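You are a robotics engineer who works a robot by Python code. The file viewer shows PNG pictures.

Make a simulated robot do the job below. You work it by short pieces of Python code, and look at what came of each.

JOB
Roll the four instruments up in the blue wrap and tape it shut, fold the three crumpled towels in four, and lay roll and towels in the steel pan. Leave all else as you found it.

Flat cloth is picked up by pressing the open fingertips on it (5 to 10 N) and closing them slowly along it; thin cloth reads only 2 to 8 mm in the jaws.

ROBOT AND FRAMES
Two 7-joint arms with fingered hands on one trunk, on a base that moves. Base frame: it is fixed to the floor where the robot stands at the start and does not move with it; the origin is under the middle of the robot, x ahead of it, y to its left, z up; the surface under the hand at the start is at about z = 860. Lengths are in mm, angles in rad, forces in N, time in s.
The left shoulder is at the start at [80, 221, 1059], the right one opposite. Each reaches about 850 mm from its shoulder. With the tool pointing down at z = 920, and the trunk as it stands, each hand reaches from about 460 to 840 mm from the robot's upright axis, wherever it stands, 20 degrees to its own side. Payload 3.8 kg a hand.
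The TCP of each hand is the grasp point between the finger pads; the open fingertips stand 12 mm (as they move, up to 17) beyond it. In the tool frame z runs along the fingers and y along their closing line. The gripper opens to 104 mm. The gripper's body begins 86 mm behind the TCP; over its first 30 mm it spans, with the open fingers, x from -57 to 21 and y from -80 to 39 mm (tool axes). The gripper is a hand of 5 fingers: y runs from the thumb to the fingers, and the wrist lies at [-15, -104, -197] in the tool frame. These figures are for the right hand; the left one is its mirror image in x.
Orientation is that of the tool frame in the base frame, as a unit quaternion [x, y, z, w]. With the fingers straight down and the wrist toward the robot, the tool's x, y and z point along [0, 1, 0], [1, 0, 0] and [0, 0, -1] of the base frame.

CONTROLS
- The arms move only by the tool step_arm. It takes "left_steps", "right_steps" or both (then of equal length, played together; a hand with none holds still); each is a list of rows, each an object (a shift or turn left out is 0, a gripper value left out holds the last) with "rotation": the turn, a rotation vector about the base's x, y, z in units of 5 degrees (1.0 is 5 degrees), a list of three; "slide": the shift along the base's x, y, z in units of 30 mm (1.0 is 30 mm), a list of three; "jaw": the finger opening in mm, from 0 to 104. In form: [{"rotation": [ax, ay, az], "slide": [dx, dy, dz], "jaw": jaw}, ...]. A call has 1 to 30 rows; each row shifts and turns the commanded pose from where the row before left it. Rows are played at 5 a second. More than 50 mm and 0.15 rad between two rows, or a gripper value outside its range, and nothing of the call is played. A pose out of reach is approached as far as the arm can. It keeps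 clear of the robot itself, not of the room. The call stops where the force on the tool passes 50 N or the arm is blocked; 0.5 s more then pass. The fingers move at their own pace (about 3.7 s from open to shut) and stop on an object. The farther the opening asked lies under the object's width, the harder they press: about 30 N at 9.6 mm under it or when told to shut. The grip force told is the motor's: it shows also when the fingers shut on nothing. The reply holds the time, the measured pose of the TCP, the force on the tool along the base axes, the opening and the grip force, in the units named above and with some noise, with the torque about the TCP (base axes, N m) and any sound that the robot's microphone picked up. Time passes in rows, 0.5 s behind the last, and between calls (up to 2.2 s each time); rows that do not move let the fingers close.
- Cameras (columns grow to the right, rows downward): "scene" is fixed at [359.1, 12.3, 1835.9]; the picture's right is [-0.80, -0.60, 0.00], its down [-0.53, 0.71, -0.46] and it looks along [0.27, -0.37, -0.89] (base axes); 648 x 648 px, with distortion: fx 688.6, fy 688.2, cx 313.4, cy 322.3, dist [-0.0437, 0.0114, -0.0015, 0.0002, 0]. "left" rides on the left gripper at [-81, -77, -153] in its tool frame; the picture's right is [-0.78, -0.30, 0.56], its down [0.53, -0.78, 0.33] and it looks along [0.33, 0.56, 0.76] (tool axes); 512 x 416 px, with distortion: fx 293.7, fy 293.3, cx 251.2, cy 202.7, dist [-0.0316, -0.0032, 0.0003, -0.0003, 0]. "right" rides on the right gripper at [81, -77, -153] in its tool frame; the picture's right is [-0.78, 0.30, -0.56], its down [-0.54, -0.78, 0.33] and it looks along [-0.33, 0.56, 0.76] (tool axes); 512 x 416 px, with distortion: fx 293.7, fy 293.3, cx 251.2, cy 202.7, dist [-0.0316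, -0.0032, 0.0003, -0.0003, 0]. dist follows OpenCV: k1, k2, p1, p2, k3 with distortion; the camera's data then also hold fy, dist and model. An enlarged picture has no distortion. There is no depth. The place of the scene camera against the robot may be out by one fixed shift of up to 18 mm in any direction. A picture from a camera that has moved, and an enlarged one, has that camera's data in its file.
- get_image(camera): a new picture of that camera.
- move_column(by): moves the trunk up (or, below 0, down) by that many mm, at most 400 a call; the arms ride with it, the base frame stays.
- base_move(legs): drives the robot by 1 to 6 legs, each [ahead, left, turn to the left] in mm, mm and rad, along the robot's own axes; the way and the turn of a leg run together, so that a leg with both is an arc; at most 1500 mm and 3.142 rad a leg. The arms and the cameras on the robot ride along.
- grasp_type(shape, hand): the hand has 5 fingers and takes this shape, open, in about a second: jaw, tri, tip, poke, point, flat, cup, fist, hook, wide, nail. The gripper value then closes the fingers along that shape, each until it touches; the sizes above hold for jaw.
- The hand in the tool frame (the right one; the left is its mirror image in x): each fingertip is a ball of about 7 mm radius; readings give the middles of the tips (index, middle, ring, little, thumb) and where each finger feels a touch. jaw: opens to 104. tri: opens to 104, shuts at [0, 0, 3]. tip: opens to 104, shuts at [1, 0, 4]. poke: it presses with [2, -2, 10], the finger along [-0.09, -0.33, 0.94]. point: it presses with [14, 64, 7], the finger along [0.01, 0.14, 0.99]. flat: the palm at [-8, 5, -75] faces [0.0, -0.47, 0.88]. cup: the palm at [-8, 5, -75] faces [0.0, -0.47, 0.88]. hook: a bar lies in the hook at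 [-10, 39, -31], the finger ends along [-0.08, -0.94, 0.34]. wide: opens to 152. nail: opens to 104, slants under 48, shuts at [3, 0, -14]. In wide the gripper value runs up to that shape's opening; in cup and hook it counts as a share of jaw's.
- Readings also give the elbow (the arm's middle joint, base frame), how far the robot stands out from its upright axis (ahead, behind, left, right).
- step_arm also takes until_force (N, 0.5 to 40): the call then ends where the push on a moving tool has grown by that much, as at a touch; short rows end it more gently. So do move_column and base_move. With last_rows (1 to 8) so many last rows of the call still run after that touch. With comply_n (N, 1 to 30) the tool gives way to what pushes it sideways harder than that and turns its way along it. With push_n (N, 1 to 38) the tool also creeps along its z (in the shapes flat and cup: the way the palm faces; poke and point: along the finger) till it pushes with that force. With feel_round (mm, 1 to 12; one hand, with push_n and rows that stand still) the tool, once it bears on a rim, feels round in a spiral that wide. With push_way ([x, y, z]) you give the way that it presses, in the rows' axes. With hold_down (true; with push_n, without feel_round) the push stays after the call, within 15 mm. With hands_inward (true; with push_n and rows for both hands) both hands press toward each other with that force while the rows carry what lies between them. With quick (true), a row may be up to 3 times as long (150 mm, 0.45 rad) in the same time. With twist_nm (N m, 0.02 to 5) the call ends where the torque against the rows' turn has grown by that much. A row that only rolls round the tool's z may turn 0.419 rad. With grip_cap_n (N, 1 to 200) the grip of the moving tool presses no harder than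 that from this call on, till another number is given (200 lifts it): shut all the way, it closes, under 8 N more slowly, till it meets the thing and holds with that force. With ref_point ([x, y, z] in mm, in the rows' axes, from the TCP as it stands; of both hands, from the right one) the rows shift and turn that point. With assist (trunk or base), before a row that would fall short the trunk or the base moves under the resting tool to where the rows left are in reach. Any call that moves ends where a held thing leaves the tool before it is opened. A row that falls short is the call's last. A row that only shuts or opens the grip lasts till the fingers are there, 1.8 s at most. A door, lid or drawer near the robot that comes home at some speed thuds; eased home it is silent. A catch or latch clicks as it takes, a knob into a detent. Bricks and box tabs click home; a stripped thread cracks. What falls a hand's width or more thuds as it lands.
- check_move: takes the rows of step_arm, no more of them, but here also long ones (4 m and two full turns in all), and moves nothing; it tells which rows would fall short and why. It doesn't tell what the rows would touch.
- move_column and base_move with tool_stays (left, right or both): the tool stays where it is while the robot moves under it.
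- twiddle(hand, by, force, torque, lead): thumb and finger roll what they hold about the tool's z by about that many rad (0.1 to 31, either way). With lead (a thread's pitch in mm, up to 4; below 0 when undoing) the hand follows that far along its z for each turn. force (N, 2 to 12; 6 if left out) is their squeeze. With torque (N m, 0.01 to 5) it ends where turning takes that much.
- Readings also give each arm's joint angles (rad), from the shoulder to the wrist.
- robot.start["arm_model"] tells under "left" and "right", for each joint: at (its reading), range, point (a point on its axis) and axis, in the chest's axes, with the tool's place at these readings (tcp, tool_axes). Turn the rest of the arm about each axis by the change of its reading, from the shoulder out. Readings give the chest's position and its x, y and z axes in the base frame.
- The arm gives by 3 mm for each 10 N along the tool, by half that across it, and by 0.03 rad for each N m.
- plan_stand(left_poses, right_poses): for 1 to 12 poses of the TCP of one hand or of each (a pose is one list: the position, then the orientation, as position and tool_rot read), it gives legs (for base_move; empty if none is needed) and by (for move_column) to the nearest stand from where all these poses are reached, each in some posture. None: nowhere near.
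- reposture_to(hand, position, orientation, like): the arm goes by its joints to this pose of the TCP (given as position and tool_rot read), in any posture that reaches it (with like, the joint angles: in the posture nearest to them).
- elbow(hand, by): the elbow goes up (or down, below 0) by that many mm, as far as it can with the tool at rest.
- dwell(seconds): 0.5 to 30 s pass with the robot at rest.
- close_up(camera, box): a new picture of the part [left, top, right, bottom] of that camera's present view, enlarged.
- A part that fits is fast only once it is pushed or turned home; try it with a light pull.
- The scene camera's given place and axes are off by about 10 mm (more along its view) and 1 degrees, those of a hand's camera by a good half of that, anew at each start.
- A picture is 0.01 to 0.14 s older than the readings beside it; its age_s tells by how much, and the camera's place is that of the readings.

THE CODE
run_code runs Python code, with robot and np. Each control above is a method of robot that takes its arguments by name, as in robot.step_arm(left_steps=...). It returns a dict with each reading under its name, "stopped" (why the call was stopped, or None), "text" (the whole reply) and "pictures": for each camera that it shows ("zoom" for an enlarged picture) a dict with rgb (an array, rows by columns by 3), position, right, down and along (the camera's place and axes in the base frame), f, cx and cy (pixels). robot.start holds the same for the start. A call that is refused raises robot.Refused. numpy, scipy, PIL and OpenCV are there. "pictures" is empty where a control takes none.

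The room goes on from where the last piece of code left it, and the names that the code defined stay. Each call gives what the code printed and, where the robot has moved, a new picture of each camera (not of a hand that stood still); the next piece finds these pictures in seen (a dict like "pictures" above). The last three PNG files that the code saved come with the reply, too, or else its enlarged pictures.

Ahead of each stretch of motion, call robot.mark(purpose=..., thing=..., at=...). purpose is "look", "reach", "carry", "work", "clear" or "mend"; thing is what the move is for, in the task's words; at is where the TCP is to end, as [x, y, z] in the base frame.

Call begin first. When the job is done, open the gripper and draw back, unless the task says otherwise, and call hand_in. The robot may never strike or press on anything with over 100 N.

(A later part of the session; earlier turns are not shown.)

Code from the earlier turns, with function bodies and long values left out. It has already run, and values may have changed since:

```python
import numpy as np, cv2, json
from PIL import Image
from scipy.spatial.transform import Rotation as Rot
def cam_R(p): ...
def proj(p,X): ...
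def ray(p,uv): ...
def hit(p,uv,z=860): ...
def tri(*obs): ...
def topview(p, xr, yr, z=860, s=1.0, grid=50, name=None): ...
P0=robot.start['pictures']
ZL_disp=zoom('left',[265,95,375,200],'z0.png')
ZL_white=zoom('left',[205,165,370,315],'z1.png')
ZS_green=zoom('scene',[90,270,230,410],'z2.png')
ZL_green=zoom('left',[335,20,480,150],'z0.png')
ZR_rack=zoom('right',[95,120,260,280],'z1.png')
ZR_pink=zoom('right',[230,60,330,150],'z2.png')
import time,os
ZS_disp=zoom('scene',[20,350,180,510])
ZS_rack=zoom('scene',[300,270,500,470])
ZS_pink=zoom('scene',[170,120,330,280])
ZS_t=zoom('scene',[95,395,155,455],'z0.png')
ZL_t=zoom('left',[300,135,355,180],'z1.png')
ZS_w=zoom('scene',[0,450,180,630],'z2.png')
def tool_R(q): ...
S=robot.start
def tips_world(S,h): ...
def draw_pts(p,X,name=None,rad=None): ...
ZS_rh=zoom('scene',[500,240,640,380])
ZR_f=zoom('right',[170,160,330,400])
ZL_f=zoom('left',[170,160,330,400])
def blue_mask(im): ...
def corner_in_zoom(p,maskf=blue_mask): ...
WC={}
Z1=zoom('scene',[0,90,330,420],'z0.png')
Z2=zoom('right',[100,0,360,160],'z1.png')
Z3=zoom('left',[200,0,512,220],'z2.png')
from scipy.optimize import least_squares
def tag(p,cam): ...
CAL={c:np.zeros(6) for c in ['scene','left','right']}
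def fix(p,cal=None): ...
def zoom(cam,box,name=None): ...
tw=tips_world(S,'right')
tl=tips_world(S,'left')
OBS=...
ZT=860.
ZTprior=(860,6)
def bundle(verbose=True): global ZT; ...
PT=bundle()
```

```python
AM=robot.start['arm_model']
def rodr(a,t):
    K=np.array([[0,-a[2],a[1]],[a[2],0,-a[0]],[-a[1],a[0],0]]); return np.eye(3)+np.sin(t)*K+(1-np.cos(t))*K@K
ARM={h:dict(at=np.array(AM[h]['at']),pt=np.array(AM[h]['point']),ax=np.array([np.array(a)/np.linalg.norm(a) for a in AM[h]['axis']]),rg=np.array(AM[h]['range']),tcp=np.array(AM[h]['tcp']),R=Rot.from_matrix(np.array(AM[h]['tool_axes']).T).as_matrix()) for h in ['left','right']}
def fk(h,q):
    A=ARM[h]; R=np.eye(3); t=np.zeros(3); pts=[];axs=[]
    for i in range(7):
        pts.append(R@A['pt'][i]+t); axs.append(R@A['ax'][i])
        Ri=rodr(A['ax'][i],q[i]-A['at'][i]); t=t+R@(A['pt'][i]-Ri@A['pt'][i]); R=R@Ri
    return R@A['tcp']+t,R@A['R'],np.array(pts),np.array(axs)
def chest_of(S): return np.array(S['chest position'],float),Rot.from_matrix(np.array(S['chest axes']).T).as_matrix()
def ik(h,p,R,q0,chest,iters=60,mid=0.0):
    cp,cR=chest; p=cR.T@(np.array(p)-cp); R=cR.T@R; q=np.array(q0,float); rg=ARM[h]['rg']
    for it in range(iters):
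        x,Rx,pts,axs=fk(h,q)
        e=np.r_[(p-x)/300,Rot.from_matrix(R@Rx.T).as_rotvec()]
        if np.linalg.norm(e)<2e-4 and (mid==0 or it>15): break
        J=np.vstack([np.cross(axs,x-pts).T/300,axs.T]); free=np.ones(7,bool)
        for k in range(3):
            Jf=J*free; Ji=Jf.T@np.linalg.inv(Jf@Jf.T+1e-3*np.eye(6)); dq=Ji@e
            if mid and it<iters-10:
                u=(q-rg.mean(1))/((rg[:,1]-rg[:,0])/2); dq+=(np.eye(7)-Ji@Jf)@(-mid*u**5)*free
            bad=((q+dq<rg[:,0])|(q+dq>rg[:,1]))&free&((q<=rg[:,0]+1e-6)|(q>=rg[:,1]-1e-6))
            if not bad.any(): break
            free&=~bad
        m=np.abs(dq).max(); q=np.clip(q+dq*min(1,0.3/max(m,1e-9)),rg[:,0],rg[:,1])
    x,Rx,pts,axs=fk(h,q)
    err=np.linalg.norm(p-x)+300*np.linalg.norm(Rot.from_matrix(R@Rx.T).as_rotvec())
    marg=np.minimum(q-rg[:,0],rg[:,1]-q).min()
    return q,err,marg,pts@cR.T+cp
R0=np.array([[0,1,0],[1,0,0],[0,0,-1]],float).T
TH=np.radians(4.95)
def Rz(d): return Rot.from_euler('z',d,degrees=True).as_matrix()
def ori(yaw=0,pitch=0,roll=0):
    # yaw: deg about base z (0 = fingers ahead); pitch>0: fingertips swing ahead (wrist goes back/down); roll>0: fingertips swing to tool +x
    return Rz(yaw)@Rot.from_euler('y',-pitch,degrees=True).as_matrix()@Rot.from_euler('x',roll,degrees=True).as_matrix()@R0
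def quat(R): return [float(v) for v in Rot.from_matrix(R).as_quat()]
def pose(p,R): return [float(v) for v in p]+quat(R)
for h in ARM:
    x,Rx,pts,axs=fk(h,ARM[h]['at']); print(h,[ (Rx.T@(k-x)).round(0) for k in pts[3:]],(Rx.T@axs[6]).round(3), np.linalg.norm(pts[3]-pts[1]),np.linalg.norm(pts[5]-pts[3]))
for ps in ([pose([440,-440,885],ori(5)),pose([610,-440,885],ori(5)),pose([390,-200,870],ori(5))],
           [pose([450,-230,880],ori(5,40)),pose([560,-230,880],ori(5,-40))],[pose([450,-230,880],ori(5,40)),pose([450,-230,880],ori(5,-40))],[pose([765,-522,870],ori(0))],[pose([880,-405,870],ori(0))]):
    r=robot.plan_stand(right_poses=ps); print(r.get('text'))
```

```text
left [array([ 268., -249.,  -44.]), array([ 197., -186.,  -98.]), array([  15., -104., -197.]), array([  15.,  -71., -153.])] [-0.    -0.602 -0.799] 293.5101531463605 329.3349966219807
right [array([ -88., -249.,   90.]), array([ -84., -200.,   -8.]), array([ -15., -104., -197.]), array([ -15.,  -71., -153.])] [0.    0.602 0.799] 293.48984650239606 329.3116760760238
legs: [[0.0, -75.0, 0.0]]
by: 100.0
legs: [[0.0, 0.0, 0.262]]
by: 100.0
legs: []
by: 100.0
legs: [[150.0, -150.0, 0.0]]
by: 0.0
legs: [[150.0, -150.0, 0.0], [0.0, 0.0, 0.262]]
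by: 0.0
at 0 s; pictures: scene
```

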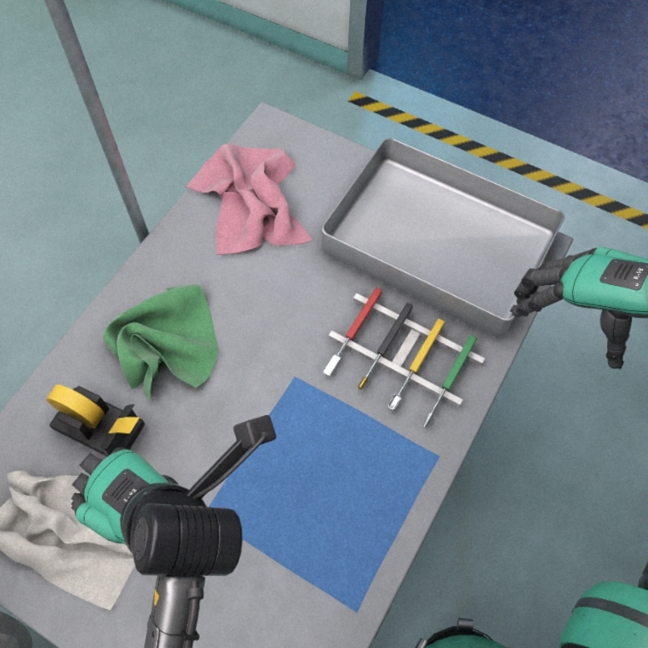

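```python
rng=np.random.default_rng(0)
CH0=chest_of(S)
def best_ik(h,p,R,chest,seeds=None,n=4):
    best=None; rg=ARM[h]['rg']
    seeds=list(seeds or [])+[ARM['right']['at'],np.array([0.5,0.6,0,1.6,1.0,-1.,0]),np.array([0.5,0.9,0.8,1.6,0,-1.,0]),np.array([0.5,0.6,0,1.6,-1.0,1.,0]),np.array([0.5,0.9,-0.8,1.6,0,-1.,0])][:n+1]
    for s in seeds:
        q,e,m,pts=ik(h,p,R,s,chest,iters=45,mid=0.3)
        sc=m if e<2 else -e
        if best is None or sc>best[0]: best=(sc,q,pts)
    return best
t0=time.time()
for dz in [100,200,300]:
  for dx in [0,-100]:
    ch=(CH0[0]+[dx,-100,dz],CH0[1])
    out=[]
    for p,o in [([440,-440,885],(5,0)),([610,-440,885],(5,0)),([395,-200,870],(5,0)),([450,-230,880],(5,40)),([450,-230,880],(5,-40)),([580,-230,880],(5,40)),([580,-230,880],(5,-40)),([740,-85,985],(10,30))]:
        sc,q,pts=best_ik('right',p,ori(*o),ch,n=2); out.append(round(float(sc),2))
    print(dz,dx,out,time.time()-t0)
sc,q,pts=best_ik('right',[450,-230,880],ori(5,0),(CH0[0]+[0,-100,200],CH0[1])); print(sc,q.round(2),pts.round(0))
```

```text
100 0 [0.19, 0.74, 0.0, 0.04, 0.4, 0.4, 0.37, 0.51] 0.19329094886779785
100 -100 [0.54, 0.81, 0.33, 0.31, 0.39, 0.59, -43.31, 0.35] 0.37772679328918457
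200 0 [0.34, 0.92, 0.19, 0.34, 0.45, 0.66, 0.39, 0.46] 0.5267179012298584
200 -100 [0.67, 0.91, 0.48, 0.57, 0.43, 0.43, -60.65, -3.49] 0.7008318901062012
300 0 [0.59, 1.14, 0.46, 0.37, 0.47, 0.31, 0.48, 0.39] 0.8433363437652588
300 -100 [0.91, 0.53, 0.7, 0.32, 0.53, 0.31, -92.59, -36.43] 1.0137255191802979
0.29109909771826814 [ 0.33  0.68 -0.62  2.22  0.16 -1.34  0.78] [[  80. -252. 1259.]
 [  80. -321. 1259.]
 [  86. -376. 1191.]
 [ 124. -490. 1023.]
 [ 207. -419. 1024.]
 [ 347. -254. 1077.]
 [ 380. -251. 1033.]]
at 0 s; pictures: none, as the robot has not moved
```

```python
cT,sT=np.cos(TH),np.sin(TH); THd=np.degrees(TH)
def W(u,v,z=None):
    return np.array([u*cT-v*sT,u*sT+v*cT,ZT if z is None else z],float)
def UV(X):
    X=np.asarray(X,float); return np.stack([X[...,0]*cT+X[...,1]*sT,-X[...,0]*sT+X[...,1]*cT,X[...,2]],-1)
def tview(p,ur,vr,z=None,s=1.0,grid=50,name=None,alpha=0.25):
    z=ZT if z is None else z; p=fix(p)
    us=np.arange(ur[1],ur[0],-1/s); vs=np.arange(vr[1],vr[0],-1/s)
    U,V=np.meshgrid(us,vs,indexing='ij')
    X=np.stack([U*cT-V*sT,U*sT+V*cT,np.full(U.shape,z)],-1)
    u=proj(p,X).astype(np.float32)
    im=cv2.remap(np.ascontiguousarray(p['rgb']),u[...,0],u[...,1],cv2.INTER_CUBIC)
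    if grid:
        o=im.copy(); gx=np.arange(np.ceil(ur[0]/grid)*grid,ur[1],grid); gy=np.arange(np.ceil(vr[0]/grid)*grid,vr[1],grid)
        for x in gx: r=int(round((ur[1]-x)*s)); cv2.line(o,(0,r),(o.shape[1],r),(255,255,0),1)
        for y in gy: c=int(round((vr[1]-y)*s)); cv2.line(o,(c,0),(c,o.shape[0]),(255,255,0),1)
        im=cv2.addWeighted(im,1-alpha,o,alpha,0)
        for x in gx: r=int(round((ur[1]-x)*s)); cv2.putText(im,str(int(x)),(2,r-2),0,0.4,(255,255,255),1)
        for y in gy: c=int(round((vr[1]-y)*s)); cv2.putText(im,str(int(y)),(c+2,12),0,0.4,(255,255,255),1)
    if name: Image.fromarray(im).save(name)
    return im
print('foot',UV(hit(fix(P0['right']),(160,325),40)).round(0),UV(hit(fix(P0['right']),(215,322),40)).round(0))
for k,(p,u) in WC.items(): print(k,UV(hit(fix(p),u,ZT+1)).round(1))
for n in ['gtip','gold','redend','greenend','tapeL','tapeR','bladeL','bladeR','tabFR']: print(n,UV(PT[n]).round(1))
tview(ZS_rack,(360,620),(-580,-350),z=890,s=3.5,grid=20,name='t0.png')
tview(ZR_rack,(360,620),(-580,-350),z=890,s=3.5,grid=20,name='t1.png')
zoom('right',[130,270,330,416],'z0.png')
def chest_at(u,v,dz,head=THd):
    b=W(u,v,0); return (b+Rz(head)@(CH0[0]-[1.4,0.2,0])+[0,0,dz],Rz(head)@CH0[1])
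for ub in [-30,-60,-90]:
  for dz in [180,240,300]:
    ch=chest_at(ub,-233,dz); out=[]
    for h,p,o in [('right',(430,-470,885),(0,0)),('right',(540,-470,885),(0,0)),('right',(385,-320,870),(30,0)),('right',(385,-320,870),(60,0)),('right',(450,-250,880),(0,25)),('right',(450,-250,890),(0,-50)),('right',(590,-320,870),(30,0)),('left',(721,-147,991),(0,40)),('left',(430,-230,900),(0,40))]:
        sc,q,pts=best_ik(h,W(*p),ori(THd+o[0],o[1]),ch,n=2); out.append(round(float(sc),2))
    print(ub,dz,out)
```

```text
foot [ 367. -772.   40.] [  453. -1009.    40.]
('FR', 'scene') [ 609.6 -356.9  866.4]
('NR', 'scene') [ 360.7 -356.9  866.4]
('NL', 'scene') [ 359.9 -109.1  866.4]
('FR', 'right') [ 609.2 -356.3  866.4]
('NR', 'right') [ 360.7 -357.5  866.4]
('FL', 'left') [ 609.2 -109.6  866.4]
gtip [ 400.3 -381.6  877.2]
gold [ 511.  -386.4  878.7]
redend [ 567.2 -547.1  891.6]
greenend [ 400.  -544.2  897.7]
tapeL [ 720.2 -134.5  990.9]
tapeR [ 722.8 -158.5  990.7]
bladeL [ 752.9 -108.2  948.8]
bladeR [ 759.3 -177.5  949.6]
tabFR [ 966.7 -815.6  865.3]
-30 180 [0.25, 0.65, 0.23, 0.35, 0.44, 0.39, 0.79, 0.51, 0.45]
-30 240 [0.38, 0.77, 0.37, 0.48, 0.49, 0.42, 0.74, 0.44, 0.52]
-30 300 [0.54, 0.92, 0.54, 0.65, 0.49, 0.43, 0.67, 0.41, 0.54]
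-60 180 [0.35, 0.75, 0.32, 0.45, 0.51, 0.38, 0.74, 0.49, 0.5]
-60 240 [0.48, 0.89, 0.46, 0.58, 0.49, 0.39, 0.69, 0.42, 0.51]
-60 300 [0.63, 0.82, 0.62, 0.74, 0.48, 0.39, 0.62, 0.39, 0.52]
-90 180 [0.46, 0.78, 0.42, 0.56, 0.51, 0.36, 0.68, 0.45, 0.49]
-90 240 [0.58, 0.86, 0.55, 0.69, 0.48, 0.37, 0.62, 0.38, 0.49]
-90 300 [0.73, 0.79, 0.72, 0.85, 0.47, -13.55, 0.54, 0.35, 0.5]
at 0 s; pictures: t0.png, t1.png, z0.png
```

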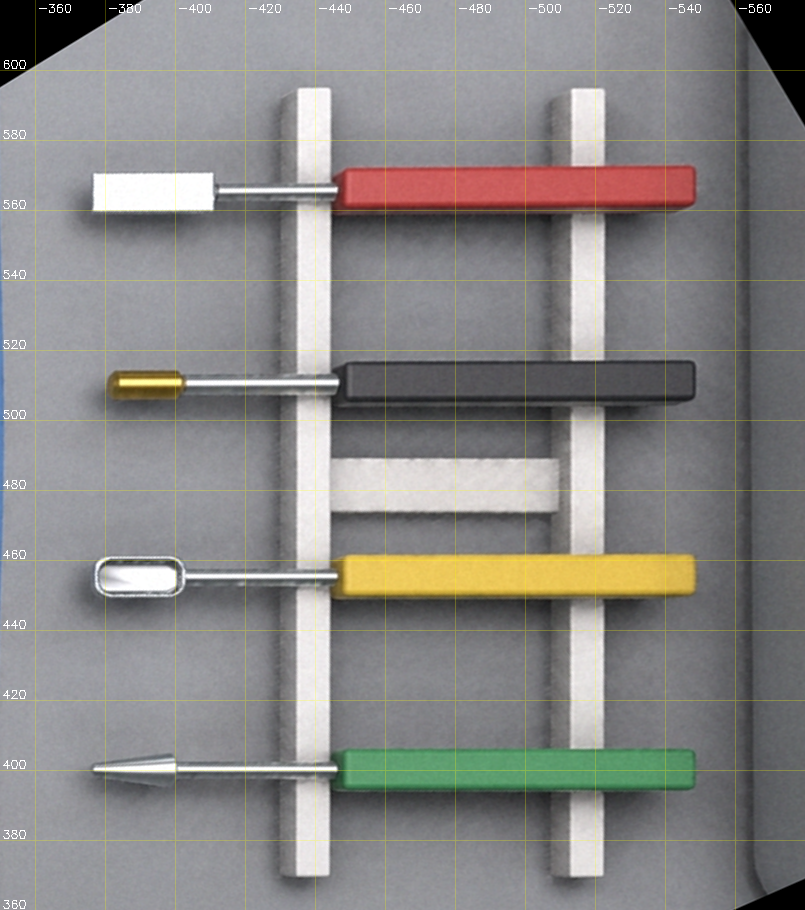

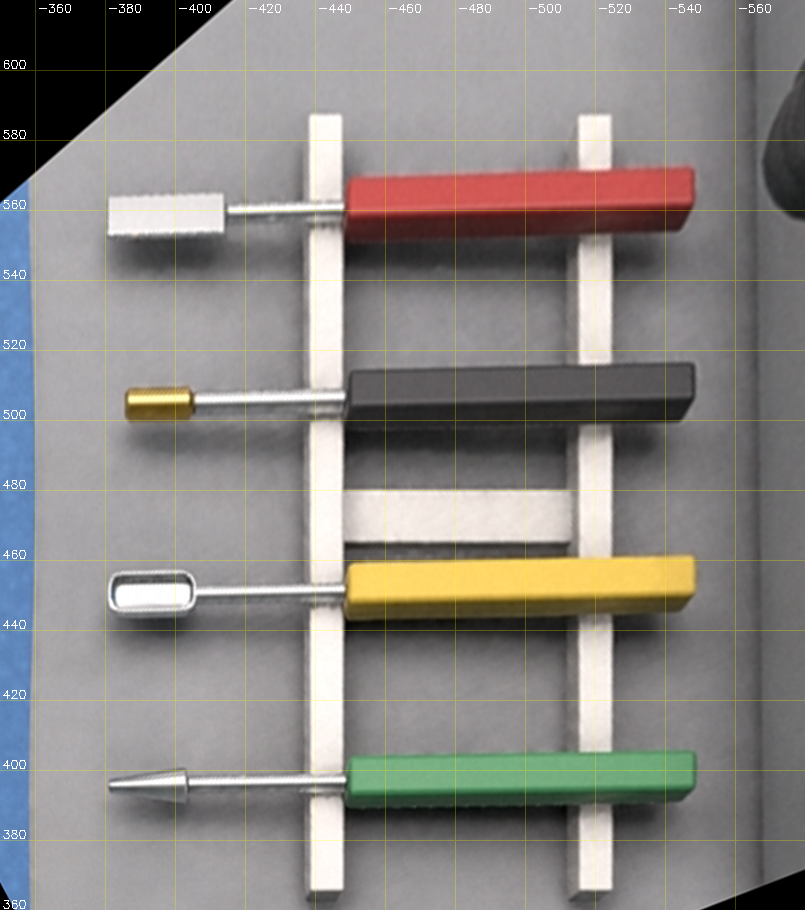

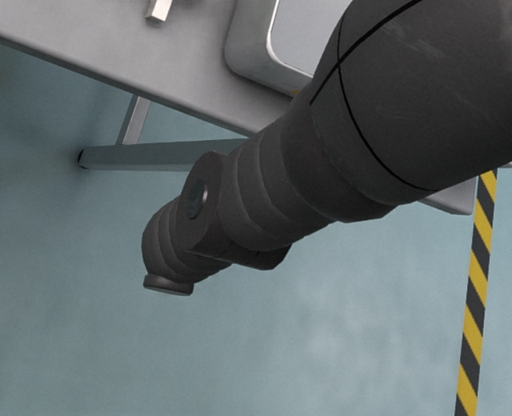

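```python
print('floor',[hit(fix(P0['scene']),u,0).round(0) for u in [(648,220),(648,170),(370,70),(355,97)]])
LOG=[]; ST=dict(S); TIPS=[]
def upd(r,show=True):
    global ST
    ST={**ST,**{k:v for k,v in r.items() if k!='pictures'}}
    for c,p in r.get('pictures',{}).items():
        if c in CAL: tag(p,c)
    LOG.append({k:v for k,v in r.items() if k!='pictures'})
    for h in ['left','right']:
        if h+'_fingertips' in r: TIPS.append((h,r[h+'_shape'],r[h+'_grip_width'],np.array(r[h+'_fingertips'])))
    if show: status(r)
    return r
def ypr(R):
    M=Rz(-THd)@R@R0.T; a=Rot.from_matrix(M).as_euler('ZYX',degrees=True); return np.array([a[0],-a[1],a[2]])
def status(r,hands=('left','right')):
    print('t',r.get('t'),'stopped:',r.get('stopped'))
    for h in hands:
        if h+'_position' in r:
            print(' ',h,'uvz',UV(r[h+'_position']).round(1),'ypr',ypr(tool_R(r[h+'_tool_rot'])).round(1),'F',r[h+'_wrist_force'],'w',r[h+'_grip_width'],'gf',r[h+'_grip_force'],'q',np.round(r[h+'_joint angles'],2))
    known=set(S.keys())|{'pictures'}
    ex={k:v for k,v in r.items() if k not in known}
    if ex: print('  extra',ex)
def leg_to(u,v,head=None):
    head=TH if head is None else np.radians(head)+TH
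    x,y,a=ST['robot x, y, heading']; d=W(u,v)[:2]-[x,y]; th=head-a
    c,s=np.cos(-a-th/2),np.sin(-a-th/2); k=1 if abs(th)<1e-6 else (th/2)/np.sin(th/2)
    return [float(k*(c*d[0]-s*d[1])),float(k*(s*d[0]+c*d[1])),float(th)]
lg=leg_to(-50,-233); print(lg)
robot.mark(purpose='reach',thing='instruments',at=[float(v) for v in W(425,-474,885)])
r=upd(robot.base_move(legs=[lg],tool_stays='left')); print(r['robot x, y, heading'])
r=upd(robot.move_column(by=240,tool_stays='both')); print(r['text'])
```

```text
floor [array([  266., -1714.,     0.]), array([  350., -1915.,     0.]), array([ 1397., -1756.,     0.]), array([ 1365., -1608.,    -0.])]
[-41.19450363788833, -235.1766326700528, 0.08739379797371932]
t 5.7 stopped: None
  left uvz [ 591.9  -62.9 1135.5] ypr [-5.   0.4 -0.2] F [0.2, 0.2, 0.0] w 103.7 gf 0.0 q [ 2.13  0.58 -1.19  1.27  1.29 -1.62  0.56]
  right uvz [ 290.3 -653.3 1161.9] ypr [ 0.2  0.2 -0.3] F [0.3, 0.0, -0.1] w 103.7 gf 0.1 q [ 0.09  1.52  1.27  1.93  1.71 -2.01  0.35]
[-31.0, -232.8, 0.09]
t 9.8 stopped: None
  left uvz [ 591.8  -63.3 1134. ] ypr [-4.9  0.4 -0.2] F [0.2, 0.0, -0.2] w 103.7 gf 0.0 q [ 1.52  0.64 -1.43  1.32  1.11 -1.12  0.66]
  right uvz [ 289.9 -653.7 1160.4] ypr [0.3 0.4 0.1] F [-0.1, 0.0, -0.2] w 103.7 gf 0.0 q [-0.36  0.91  0.88  2.28  1.17 -1.61  0.15]
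t: 9.8
left_position: [595.1, -12.0, 1134.0]
left_tool_rot: [0.707, 0.707, 0.001, 0.004]
left_wrist_force: [0.2, 0.0, -0.2]
left_moment: [-0.01, 0.02, 0.0]
left_grip_width: 103.7
left_grip_force: 0.0
left_shape: jaw
left_fingertips: [[-6.1, 57.4, 2.5], [10.1, 59.5, 3.8], [28.2, 60.3, 0.0], [43.1, 57.1, -19.0], [-0.4, -58.7, 1.9]]
left_joint angles: [1.52, 0.639, -1.426, 1.325, 1.114, -1.122, 0.663]
left_elbow: [201.2, 161.1, 1303.9]
right_position: [345.2, -626.2, 1160.4]
right_tool_rot: [0.674, 0.739, 0.003, 0.002]
right_wrist_force: [-0.1, 0.0, -0.2]
right_moment: [0.01, -0.02, 0.01]
right_grip_width: 103.7
right_grip_force: 0.0
right_shape: jaw
right_fingertips: [[6.4, 58.4, 2.9], [-10.9, 58.7, 3.1], [-27.9, 59.2, 0.5], [-43.1, 57.1, -19.7], [-0.2, -59.4, 2.3]]
right_joint angles: [-0.358, 0.906, 0.88, 2.283, 1.169, -1.606, 0.152]
right_elbow: [-17.0, -697.9, 1158.0]
trunk travel left (down, up): [-387.0, 70.0]
robot x, y, heading: [-31.0, -232.8, 0.09]
stands out: [720.0, 360.0, 440.0, 530.0]
chest position: [-56.6, -234.4, 1315.9]
chest axes: [[0.996, 0.0885, -0.0143], [-0.0885, 0.9961, 0.0], [0.0142, 0.0012, 0.9999]]
at 10 s; pictures: scene, right, left
```

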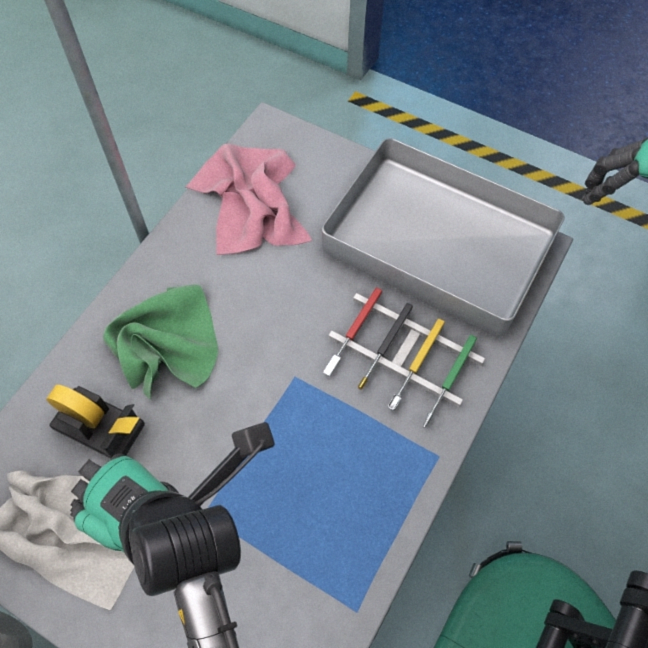

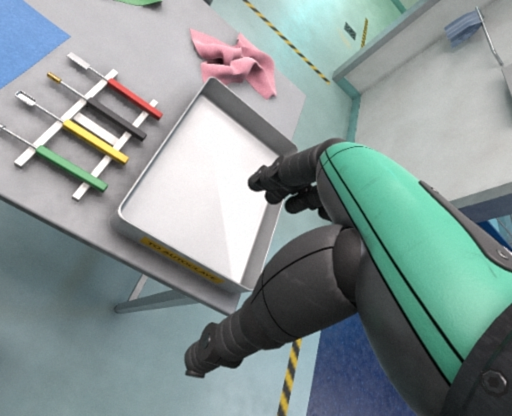

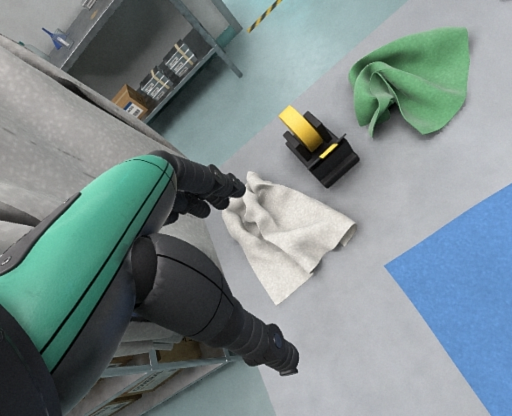

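```python
from scipy.spatial.transform import Slerp
def O(yaw=0,pitch=0,roll=0): return ori(THd+yaw,pitch,roll)
def cur(h): return np.array(ST[h+'_position'],float),tool_R(ST[h+'_tool_rot'])
JAW={'left':104.,'right':104.}
def _dense(p0,R0_,j0,wps,blend,n=40):
    P=[np.array(p0,float)];Rs=[R0_];J=[j0]
    for w in wps:
        P.append(W(*w[0]) if w[0] is not None else P[-1]); Rs.append(w[1] if len(w)>1 and w[1] is not None else Rs[-1]); J.append(w[2] if len(w)>2 and w[2] is not None else J[-1])
    P=np.array(P); K=len(P)-1; s=np.linspace(0,K,K*n+1)
    X=np.stack([np.interp(s,np.arange(K+1),P[:,i]) for i in range(3)],-1)
    for k in range(1,K):
        l0=np.linalg.norm(P[k]-P[k-1]); l1=np.linalg.norm(P[k+1]-P[k])
        if min(l0,l1)<1e-6 or blend<=0: continue
        a=min(.5,blend/l0); b=min(.5,blend/l1); A=P[k]+(P[k-1]-P[k])*a; B=P[k]+(P[k+1]-P[k])*b
        m=(s>=k-a)&(s<=k+b); t=np.where(s[m]<k,0.5*(s[m]-(k-a))/a,0.5+0.5*(s[m]-k)/b)[:,None]
        X[m]=(1-t)**2*A+2*t*(1-t)*P[k]+t*t*B
    return s,X,Slerp(np.arange(K+1),Rot.from_matrix(np.array(Rs))),np.interp(s,np.arange(K+1),J)
def plan(left=None,right=None,v=38,w=0.13,jv=6,blend=40,ease=True,start=None,nrows=None):
    D={}
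    for h,wp in [('left',left),('right',right)]:
        if wp:
            p0,r0=(start or {}).get(h) or cur(h); D[h]=_dense(p0,r0,JAW[h],wp,blend)
    s=next(iter(D.values()))[0]; K=int(s[-1]); dt=np.zeros(len(s)-1)
    vv=np.array(v if np.ndim(v) else [v]*K,float)[np.minimum(s[:-1].astype(int),K-1)]
    for h,(s,X,sl,J) in D.items():
        rs=sl(s); dt=np.maximum.reduce([dt,np.linalg.norm(np.diff(X,axis=0),axis=1)/vv,(rs[1:]*rs[:-1].inv()).magnitude()/w,np.abs(np.diff(J))/jv])
    T=np.r_[0,np.cumsum(dt+1e-9)]; tot=T[-1]
    N=nrows or max(1,int(np.ceil(tot+(1.0 if ease and tot>2 else 0))))
    wts=np.ones(N)
    if ease and N>3: wts[0]=wts[-1]=0.5
    si=np.interp(np.r_[0,np.cumsum(wts)]/wts.sum()*tot,T,s); out={}; poses={}
    for h,(s,X,sl,J) in D.items():
        P=np.stack([np.interp(si,s,X[:,i]) for i in range(3)],-1); Rs=sl(np.clip(si,0,K)); Jr=np.interp(si,s,J); rows=[]
        for i in range(N):
            row={'slide':[float(x) for x in (P[i+1]-P[i])/30],'rotation':[float(x) for x in (Rs[i+1]*Rs[i].inv()).as_rotvec()/np.radians(5)]}
            if abs(Jr[i+1]-Jr[i])>1e-6: row['jaw']=float(round(Jr[i+1],2))
            rows.append(row)
        out[h+'_steps']=rows; poses[h]=(P,Rs)
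    return out,poses
def simcheck(poses):
    ch=chest_of(ST)
    for h,(P,Rs) in poses.items():
        q=np.array(ST[h+'_joint angles']); worst=0; mm=9
        for i in range(1,len(P)):
            q,e,m,pts=ik(h,P[i],Rs[i].as_matrix(),q,ch,iters=25,mid=0.05); worst=max(worst,e); mm=min(mm,m)
        print(' sim',h,'err',round(worst,1),'margin',round(mm,2),'q',q.round(2),'elbow',UV(pts[3]).round(0))
def chk(left=None,right=None,**kw):
    out,poses=plan(left,right,**kw); simcheck(poses)
    n=len(next(iter(out.values()))); print(' rows',n)
    if n>30: out,_=plan(left,right,**{**kw,'nrows':30})
    print(robot.check_move(**out)['text'])
PIC={}
def go(left=None,right=None,hold=0,opts=None,show=True,**kw):
    out,poses=plan(left,right,**kw)
    for k in out: out[k]=out[k]+[{} for _ in range(hold)]
    n=len(next(iter(out.values()))); parts=int(np.ceil(n/30)); sz=int(np.ceil(n/parts))
    for i in range(0,n,sz):
        sub={k:r[i:i+sz] for k,r in out.items()}
        r=rows(show=False,**sub,**(opts or {}))
        if r['stopped']: break
    if show: status(r,[h for h in poses])
    return r
def rows(show=True,**kw):
    r=upd(robot.step_arm(**kw),show=False)
    for h in ['left','right']:
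        for row in kw.get(h+'_steps',[]):
            if 'jaw' in row: JAW[h]=row['jaw']
    if show: status(r,[h for h in ['left','right'] if h+'_steps' in kw])
    return r
def mark(purpose,thing,at): robot.mark(purpose=purpose,thing=thing,at=[float(round(x,1)) for x in W(*at)])
def snap(cam):
    return tag(robot.get_image(camera=cam)['pictures'][cam],cam)
def zoom_at(cam,uvz,half,name=None):
    p=fix(snap(cam)); X=W(*uvz); c=proj(p,X); d=(X-p['position'])@p['along']; H,Wd=p['rgb'].shape[:2]
    hx=half*p['f']/d; hy=hx
    if Wd>H: hx*=Wd/H
    hx=min(hx,Wd/2); hy=min(hy,H/2)
    cx=np.clip(c[0],hx,Wd-hx); cy=np.clip(c[1],hy,H-hy)
    return zoom(cam,[cx-hx,cy-hy,cx+hx,cy+hy],name)
def tips(h): return UV(tips_world(ST,h)).round(1)
# sign check of roll: the handles rise toward -v by 3 deg
Rg=O(0,0,3); print('tool x in uvz',UV(Rg[:,0]).round(3))
Rg=O(0,0,-3); print('tool x in uvz',UV(Rg[:,0]).round(3))
chk(right=[((400,-500,1010),O(),85),((428,-474,925),O(),82)])
```

```text
tool x in uvz [0.    0.999 0.052]
tool x in uvz [ 0.     0.999 -0.052]
 sim right err 0.0 margin 0.21 q [ 0.29  0.87 -0.58  1.9   0.47 -1.09  0.71] elbow [  43. -662. 1129.]
 rows 10
every row is in reach
right fingertips at the last pose, as now bent (base frame): [[525.0, -424.0, 923.0], [528.0, -441.0, 923.0], [529.0, -458.0, 927.0], [528.0, -473.0, 946.0], [409.0, -440.0, 925.0]]
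at 10 s; pictures: scene
```

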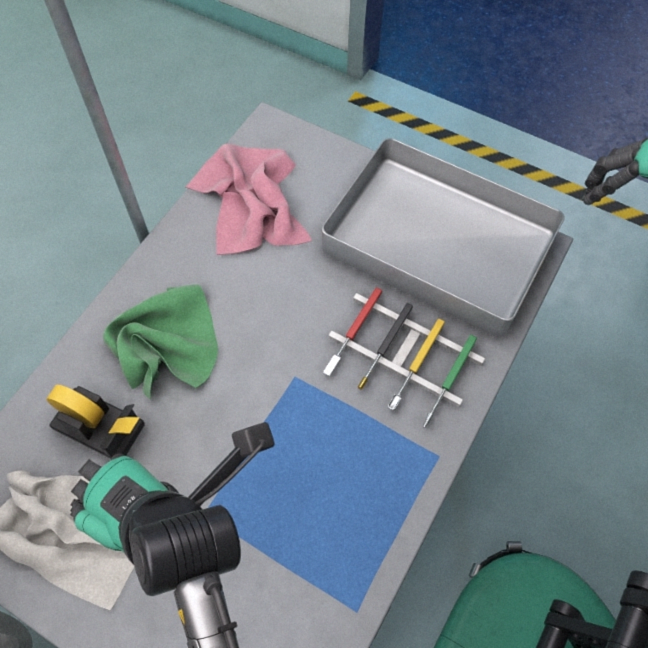

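```python
mark('reach','instruments (green and yellow)',(428,-475,915))
r=go(right=[((410,-495,1010),O(0,0,1),86),((428,-475,915),O(0,0,1),82)],hold=1)
print(r['right_fingertips']); print(tips('right'))
Za=zoom_at('right',(428,-475,885),90); draw_pts(fix(Za),tips_world(ST,'right'),'z0.png',7)
Zb=zoom_at('scene',(440,-475,900),110); draw_pts(fix(Zb),tips_world(ST,'right'),'z1.png',7)
tview(snap('right'),(340,620),(-580,-330),z=886,s=3,grid=20,name='t0.png');
```

```text
t 12.7 stopped: None
  right uvz [ 428.8 -474.6  915.8] ypr [-0.  -0.   0.9] F [0.0, -0.1, -0.1] w 83.9 gf 0.0 q [ 0.2   0.77 -0.45  1.87  0.43 -1.1   0.61]
  extra {"right joints allow a turn about the tool's z of": [3.316, -3.316]}
[[6.2, 48.1, 4.6], [-10.7, 47.9, 3.8], [-26.8, 49.1, 0.3], [-43.1, 48.9, -14.5], [0.3, -48.0, 3.1]]
[[ 476.8 -468.3  911.3]
 [ 476.6 -485.2  911.8]
 [ 477.8 -501.4  915. ]
 [ 477.7 -517.9  929.6]
 [ 380.7 -474.2  912.7]]
at 13 s; pictures: scene, right, z0.png, z1.png, t0.png
```

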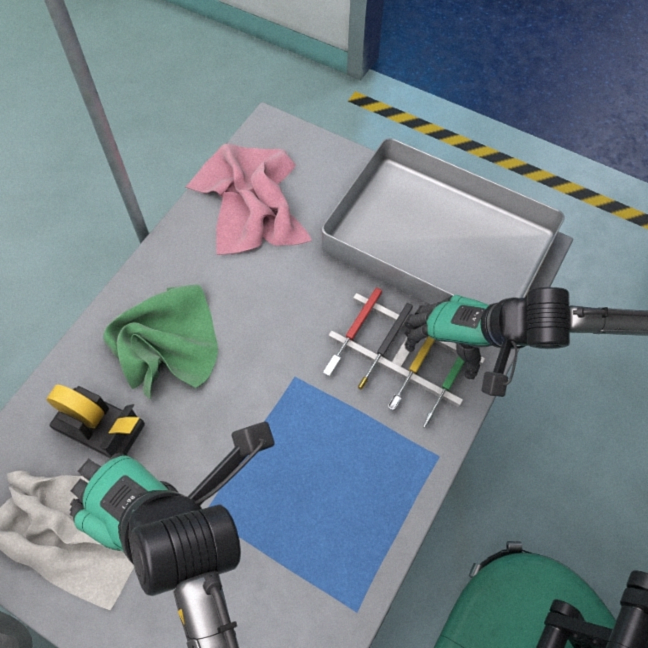

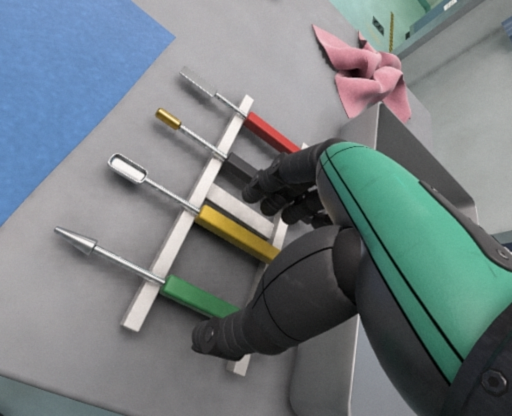

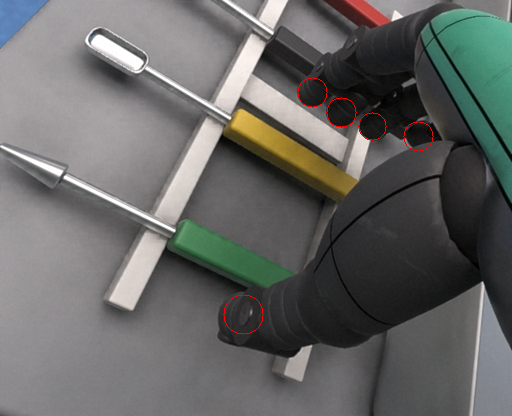

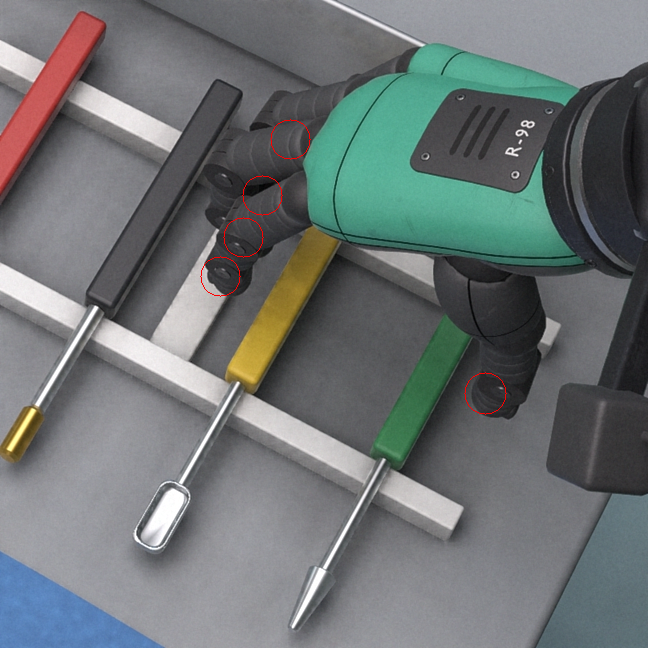

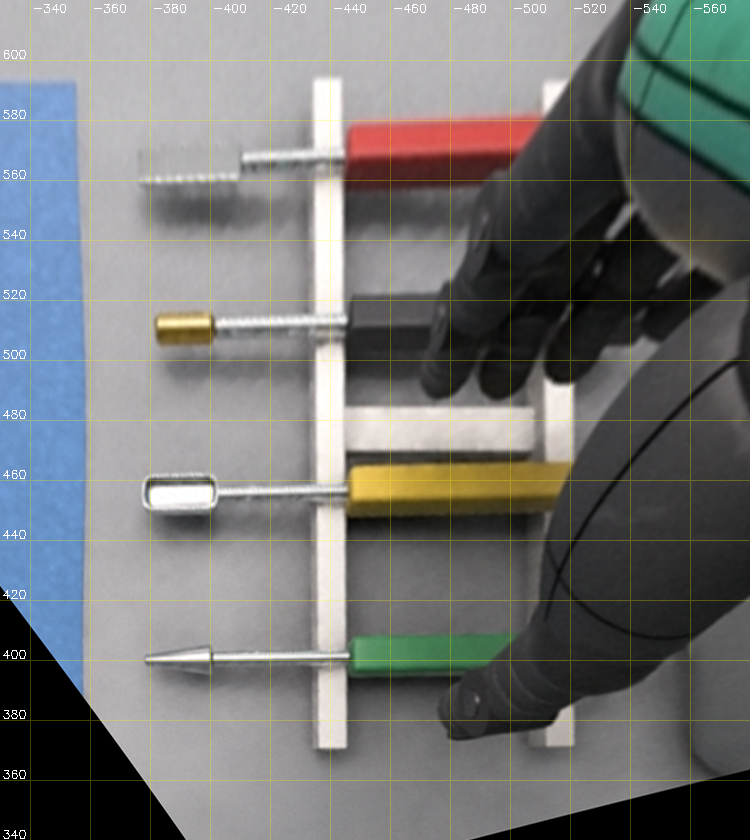

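```python
S1=dict(ST)
ZR1=zoom('right',[40,30,320,260],'z0.png')
ZR2=zoom('right',[100,230,290,390],'z1.png')
ZR3=zoom('right',[225,150,335,240],'z2.png')
ZR4=zoom('right',[290,10,430,130])
print(corner_in_zoom(ZR1))
```

```text
[(152, 132), (249, 20)]
at 13 s; pictures: z0.png, z1.png, z2.png
```

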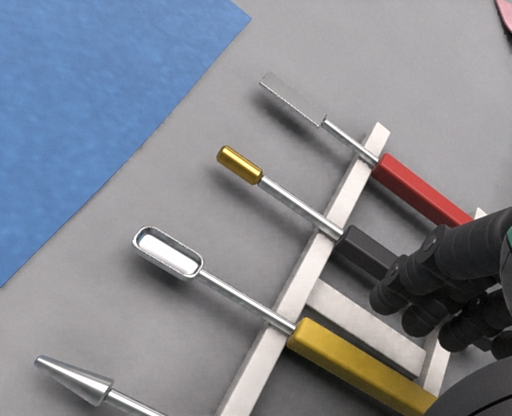

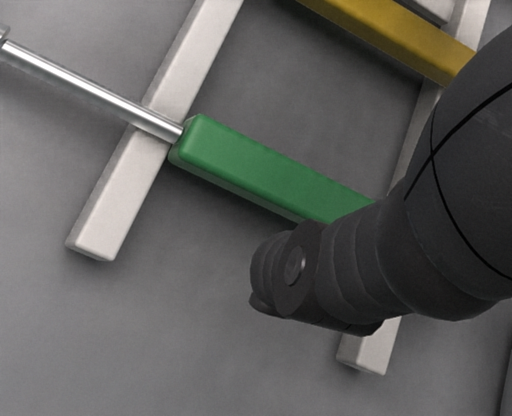

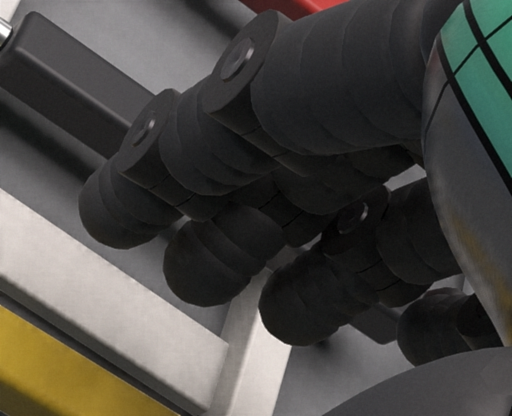

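```python
Image.fromarray(ZR4['rgb']).save('z0.png')
ZS5=zoom('scene',[450,325,500,385],'z1.png')
ZS6=zoom('scene',[385,305,435,365],'z2.png')
```

```text
at 13 s; pictures: z0.png, z1.png, z2.png
```

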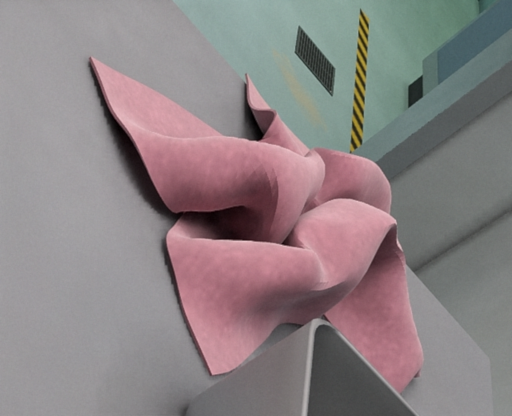

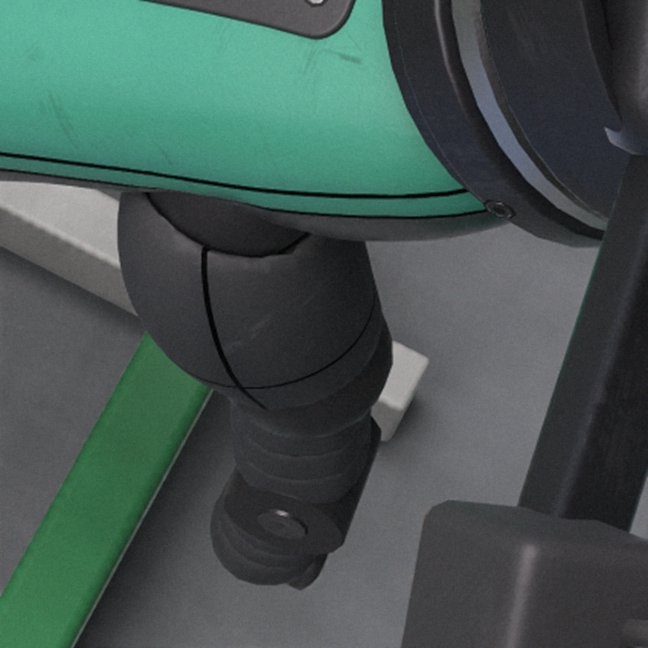

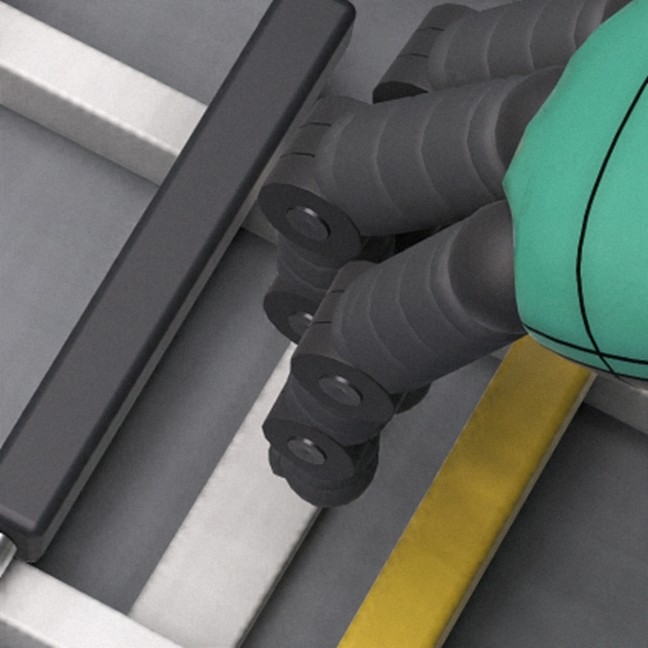

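```python
# views: id -> (hand, tcp, R)
VIEWS={'r0':('right',np.array(S['right_position']),tool_R(S['right_tool_rot'])),'l0':('left',np.array(S['left_position']),tool_R(S['left_tool_rot'])),
       'r1':('right',np.array(S1['right_position']),tool_R(S1['right_tool_rot']))}
for p in [ZR_rack,ZR_pink,ZR_f,Z2,WC['FR','right'][0],WC['NR','right'][0]]: p['view']='r0'
for p in [ZL_disp,ZL_white,ZL_green,ZL_t,ZL_f,Z3,WC['FL','left'][0]]: p['view']='l0'
for p in [ZR1,ZR2,ZR3,ZR4]: p['view']='r1'
OB={n:[list(o),c] for n,o,c in OBS if not(c and c[0]=='X')}
OB['FR'][0].append((ZR1,(251,19))); OB['gtip'][0].append((ZR1,(37,360))); OB['gold'][0].append((ZR1,(221,153)))
OB['pA'][0].append((ZR4,(91,57))); OB['pB'][0].append((ZR4,(212,375))); OB['pC'][0].append((ZR4,(247,73)))
OB['fbarN_L']=[[(ZS_rack,(515,434)),(ZR_rack,(159,332)),(ZR2,(66,244))],None]
OB['fbarN_R']=[[(ZS_rack,(525,420)),(ZR_rack,(177,338)),(ZR2,(113,260))],None]
OB['fbarF_L']=[[(ZS_rack,(93,210)),(ZR_rack,(296,50)),(ZR1,(377,122))],None]
OB['fbarF_R']=[[(ZS_rack,(102,196)),(ZR_rack,(308,56)),(ZR1,(390,131))],None]
OB['rbarN_R']=[[(ZS_rack,(597,287)),(ZR_rack,(299,391)),(ZR2,(386,374))],None]
TIPOBS=[('r0',S['right_fingertips'][0],[(ZR_f,(267,40)),(ZS_rh,(76,325))],1.5),('r0',S['right_fingertips'][4],[(ZR_f,(166,342)),(ZS_rh,(530,567))],1.5),
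('l0',S['left_fingertips'][0],[(ZL_f,(234,49))],1),('l0',S['left_fingertips'][1],[(ZL_f,(207,68))],1),('l0',S['left_fingertips'][2],[(ZL_f,(174,84))],1),('l0',S['left_fingertips'][4],[(ZL_f,(318,337))],1.5),
('r1',S1['right_fingertips'][0],[(ZR3,(118,210)),(ZS6,(329,455))],.5),('r1',S1['right_fingertips'][1],[(ZR3,(207,263))],.5),('r1',S1['right_fingertips'][2],[(ZR3,(302,303))],.5),('r1',S1['right_fingertips'][3],[(ZR3,(437,333))],.7),('r1',S1['right_fingertips'][4],[(ZR2,(281,262)),(ZS5,(263,533))],.7)]
VERR={}; ZOBS=[]
def with_view(q,vid,e):
    h,t,R=VIEWS[vid]; Re=Rot.from_rotvec(e[3:]).as_matrix(); q=dict(q)
    q['position']=t+e[:3]+Re@(q['position']-t)
    for k in ['right','down','along']: q[k]=Re@q[k]
    return q
def bundle2(verbose=True):
    global ZT,PT
    names=list(OB); vids=list(VIEWS); cams=['scene','left','right']; X0=[]
    for n in names:
        o,c=OB[n]
        X0.append(PT[n] if n in PT else (hit(fix(o[0][0]),o[0][1],ZT+c[1]) if c else tri(*[(fix(p),u) for p,u in o])[0]))
    nv=len(vids)
    def unpack(v): return {c:v[6*i:6*i+6] for i,c in enumerate(cams)},v[18],{k:v[19+6*i:25+6*i] for i,k in enumerate(vids)},v[19+6*nv:].reshape(-1,3)
    def res(v,rep=False):
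        cal,zt,ve,X=unpack(v); r=[]; cache={}
        def F(p):
            if id(p) not in cache:
                q=fix(p,cal); cache[id(p)]=with_view(q,p['view'],ve[p['view']]) if 'view' in p else q
            return cache[id(p)]
        r+=list(cal['scene'][:3]/[12,12,16])+list(cal['scene'][3:]/0.015)
        for c in cams[1:]: r+=list(cal[c][:3]/5)+list(cal[c][3:]/0.009)
        for k in vids: r+=list(ve[k][:3]/2.2)+list(ve[k][3:]/0.005)
        r.append((zt-860)/6)
        for vid,z in ZOBS: r.append((z+ve[vid][2]-zt)/0.7)
        for n,x in zip(names,X):
            o,c=OB[n]; rr=[]
            for p,u in o:
                q=F(p); dist=np.linalg.norm(x-q['position']); e=(proj(q,x)-u)/q['f']*dist; r+=list(e/(0.3+dist/1500)); rr.append(round(float(np.linalg.norm(e)),1))
            if c: r.append((x[2]-zt-c[1])/c[2])
            if rep: print(n,UV(x).round(1),rr)
        for vid,tp,o,sg in TIPOBS:
            h,t,R=VIEWS[vid]; x=t+ve[vid][:3]+Rot.from_rotvec(ve[vid][3:]).as_matrix()@R@np.array(tp); rr=[]
            for p,u in o:
                q=F(p); dist=np.linalg.norm(x-q['position']); e=(proj(q,x)-u)/q['f']*dist; r+=list(e/(sg+dist/2000)); rr.append(round(float(np.linalg.norm(e)),1))
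            if rep: print('tip',vid,rr)
        return np.array(r)
    v0=np.concatenate([CAL[c] for c in cams]+[[ZT]]+[VERR.get(k,np.zeros(6)) for k in vids]+[np.ravel(X0)])
    xs=np.r_[([1]*3+[.002]*3)*3,1,([1]*3+[.002]*3)*nv,np.ones(3*len(names))]
    s=least_squares(res,v0,loss='soft_l1',x_scale=xs,max_nfev=40)
    cal,zt,ve,X=unpack(s.x)
    for c in cams: CAL[c]=cal[c].copy(); print(c,CAL[c][:3].round(1),np.degrees(CAL[c][3:]).round(2))
    for k in vids: VERR[k]=ve[k].copy(); print(k,UV(ve[k][:3]).round(1),np.degrees(ve[k][3:]).round(2))
    ZT=float(zt); print('ZT',ZT,'cost',s.cost); PT.update(dict(zip(names,X)))
    if verbose: res(s.x,True)
bundle2()
```

```text
scene [-2.8 -4.3 -6.9] [-0.45  0.18 -0.7 ]
left [-0.2 -2.6 -1.2] [0.28 0.26 0.04]
right [7.8 1.1 5.9] [0.08 0.06 0.75]
r0 [1.  0.4 0.6] [ 0.13 -0.2   0.1 ]
l0 [-0.3  0.9 -0.4] [0.07 0.05 0.15]
r1 [-0.9 -1.6 -1. ] [-0.34  0.16 -0.34]
ZT 866.5030630250375 cost 19.623517778541824
FR [ 609.6 -354.9  867.6] [0.5, 0.4, 0.1]
NR [ 361.9 -357.4  867.4] [0.5, 0.1]
gtip [ 401.  -381.1  879. ] [0.6, 0.1, 0.1]
gold [ 511.9 -385.5  879.8] [0.2, 0.5, 0.2]
redend [ 568.5 -544.8  892.7] [0.5, 0.2]
greenend [ 401.9 -542.9  899.1] [0.5, 0.2]
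pA [ 839.7 -475.5  870.1] [0.2, 0.3, 0.0, 0.2]
pB [ 718.4 -583.3  867.7] [0.3, 0.6, 0.3]
pC [ 971.7 -564.9  869.5] [0.6, 0.2, 0.3]
pD [ 828.9 -709.6  868.8] [1.2, 0.6]
g1 [ 723.2 -256.8  884.5] [0.4, 0.1, 0.2]
g2 [ 769.8 -206.9  885. ] [0.6, 0.1, 0.1]
w1 [640.   58.1 868.7] [0.1, 0.0]
tapeL [ 718.5 -133.2  992.4] [0.3, 0.1]
tapeR [ 721.2 -157.   992.3] [0.1, 0.0]
bladeL [ 751.2 -106.9  950.2] [0.8, 0.3]
bladeR [ 757.8 -175.7  951.1] [0.0, 0.0]
tabFR [ 968.1 -809.7  866.2] [0.5, 0.4]
fbarN_L [ 370.9 -439.3  875.8] [2.2, 0.3, 0.2]
fbarN_R [ 371.6 -450.   876.4] [0.8, 0.2, 0.2]
fbarF_L [ 597.9 -438.5  878.4] [0.4, 0.5, 0.1]
fbarF_R [ 598.1 -447.4  879.3] [0.2, 0.3, 0.1]
rbarN_R [ 372.4 -529.7  876.3] [1.7, 0.5, 0.1]
tip r0 [0.4, 1.4]
tip r0 [0.2, 0.6]
tip l0 [0.2]
tip l0 [0.7]
tip l0 [0.5]
tip l0 [0.5]
tip r1 [1.0, 1.2]
tip r1 [0.1]
tip r1 [0.9]
tip r1 [0.4]
tip r1 [1.9, 0.6]
at 13 s; pictures: none, as the robot has not moved
```

```python
def FX(p):
    q=fix(p); return with_view(q,p['view'],VERR[p['view']]) if 'view' in p else q
def T(*obs):
    X,res=tri(*[(FX(p),u) for p,u in obs]); return UV(X).round(1),res
print(T((ZR2,(200,116)),(ZS_rack,(460,373))),T((ZR2,(179,152)),(ZS_rack,(477,383))))
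print(T((ZR1,(305,318)),(ZS_rack,(354,319))),T((ZR1,(294,338)),(ZS_rack,(371,329))))
print('shaft',T((ZR2,(183,133)),(ZS_rack,(466,386))),T((ZR1,(296,332)),(ZS_rack,(360,331))))
# overlay a model of the green and yellow handles
def box_pts(u,zaxis,tilt=3):
    pts=[]
    for v in (-448,-547):
        z=zaxis+(-475-v)*np.tan(np.radians(tilt))
        for du,dz in [(-6,6),(6,6),(6,-6),(-6,-6)]: pts.append(W(u+du,v,z+dz))
    return np.array(pts)
def draw_box(im,p,B):
    U=proj(p,B).round().astype(int)
    for a,b in [(0,1),(1,2),(2,3),(3,0),(0,4),(1,5),(2,6),(3,7),(4,5)]: cv2.line(im,tuple(U[a]),tuple(U[b]),(255,0,255),1)
for i,p in enumerate([ZR1,ZR2,ZR_rack]):
    im=p['rgb'].copy()
    for u in (401,456,511.5,567): draw_box(im,FX(p),box_pts(u,882.5))
    Image.fromarray(cv2.resize(im,None,fx=1.6,fy=1.6,interpolation=cv2.INTER_CUBIC)).save(f'z{i}.png')
```

```text
(array([ 407.2, -451.6,  883.6]), array([0., 0.])) (array([ 398.1, -451.5,  882.1]), array([0.4, 0.4]))
(array([ 462.1, -450. ,  885.5]), array([0.2, 0.2])) (array([ 453.1, -450.4,  882.9]), array([0., 0.]))
shaft (array([ 402.8, -450.6,  877.2]), array([0.7, 0.7])) (array([ 458.1, -450.3,  877.7]), array([1.1, 1.1]))
at 13 s; pictures: z0.png, z1.png, z2.png
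```

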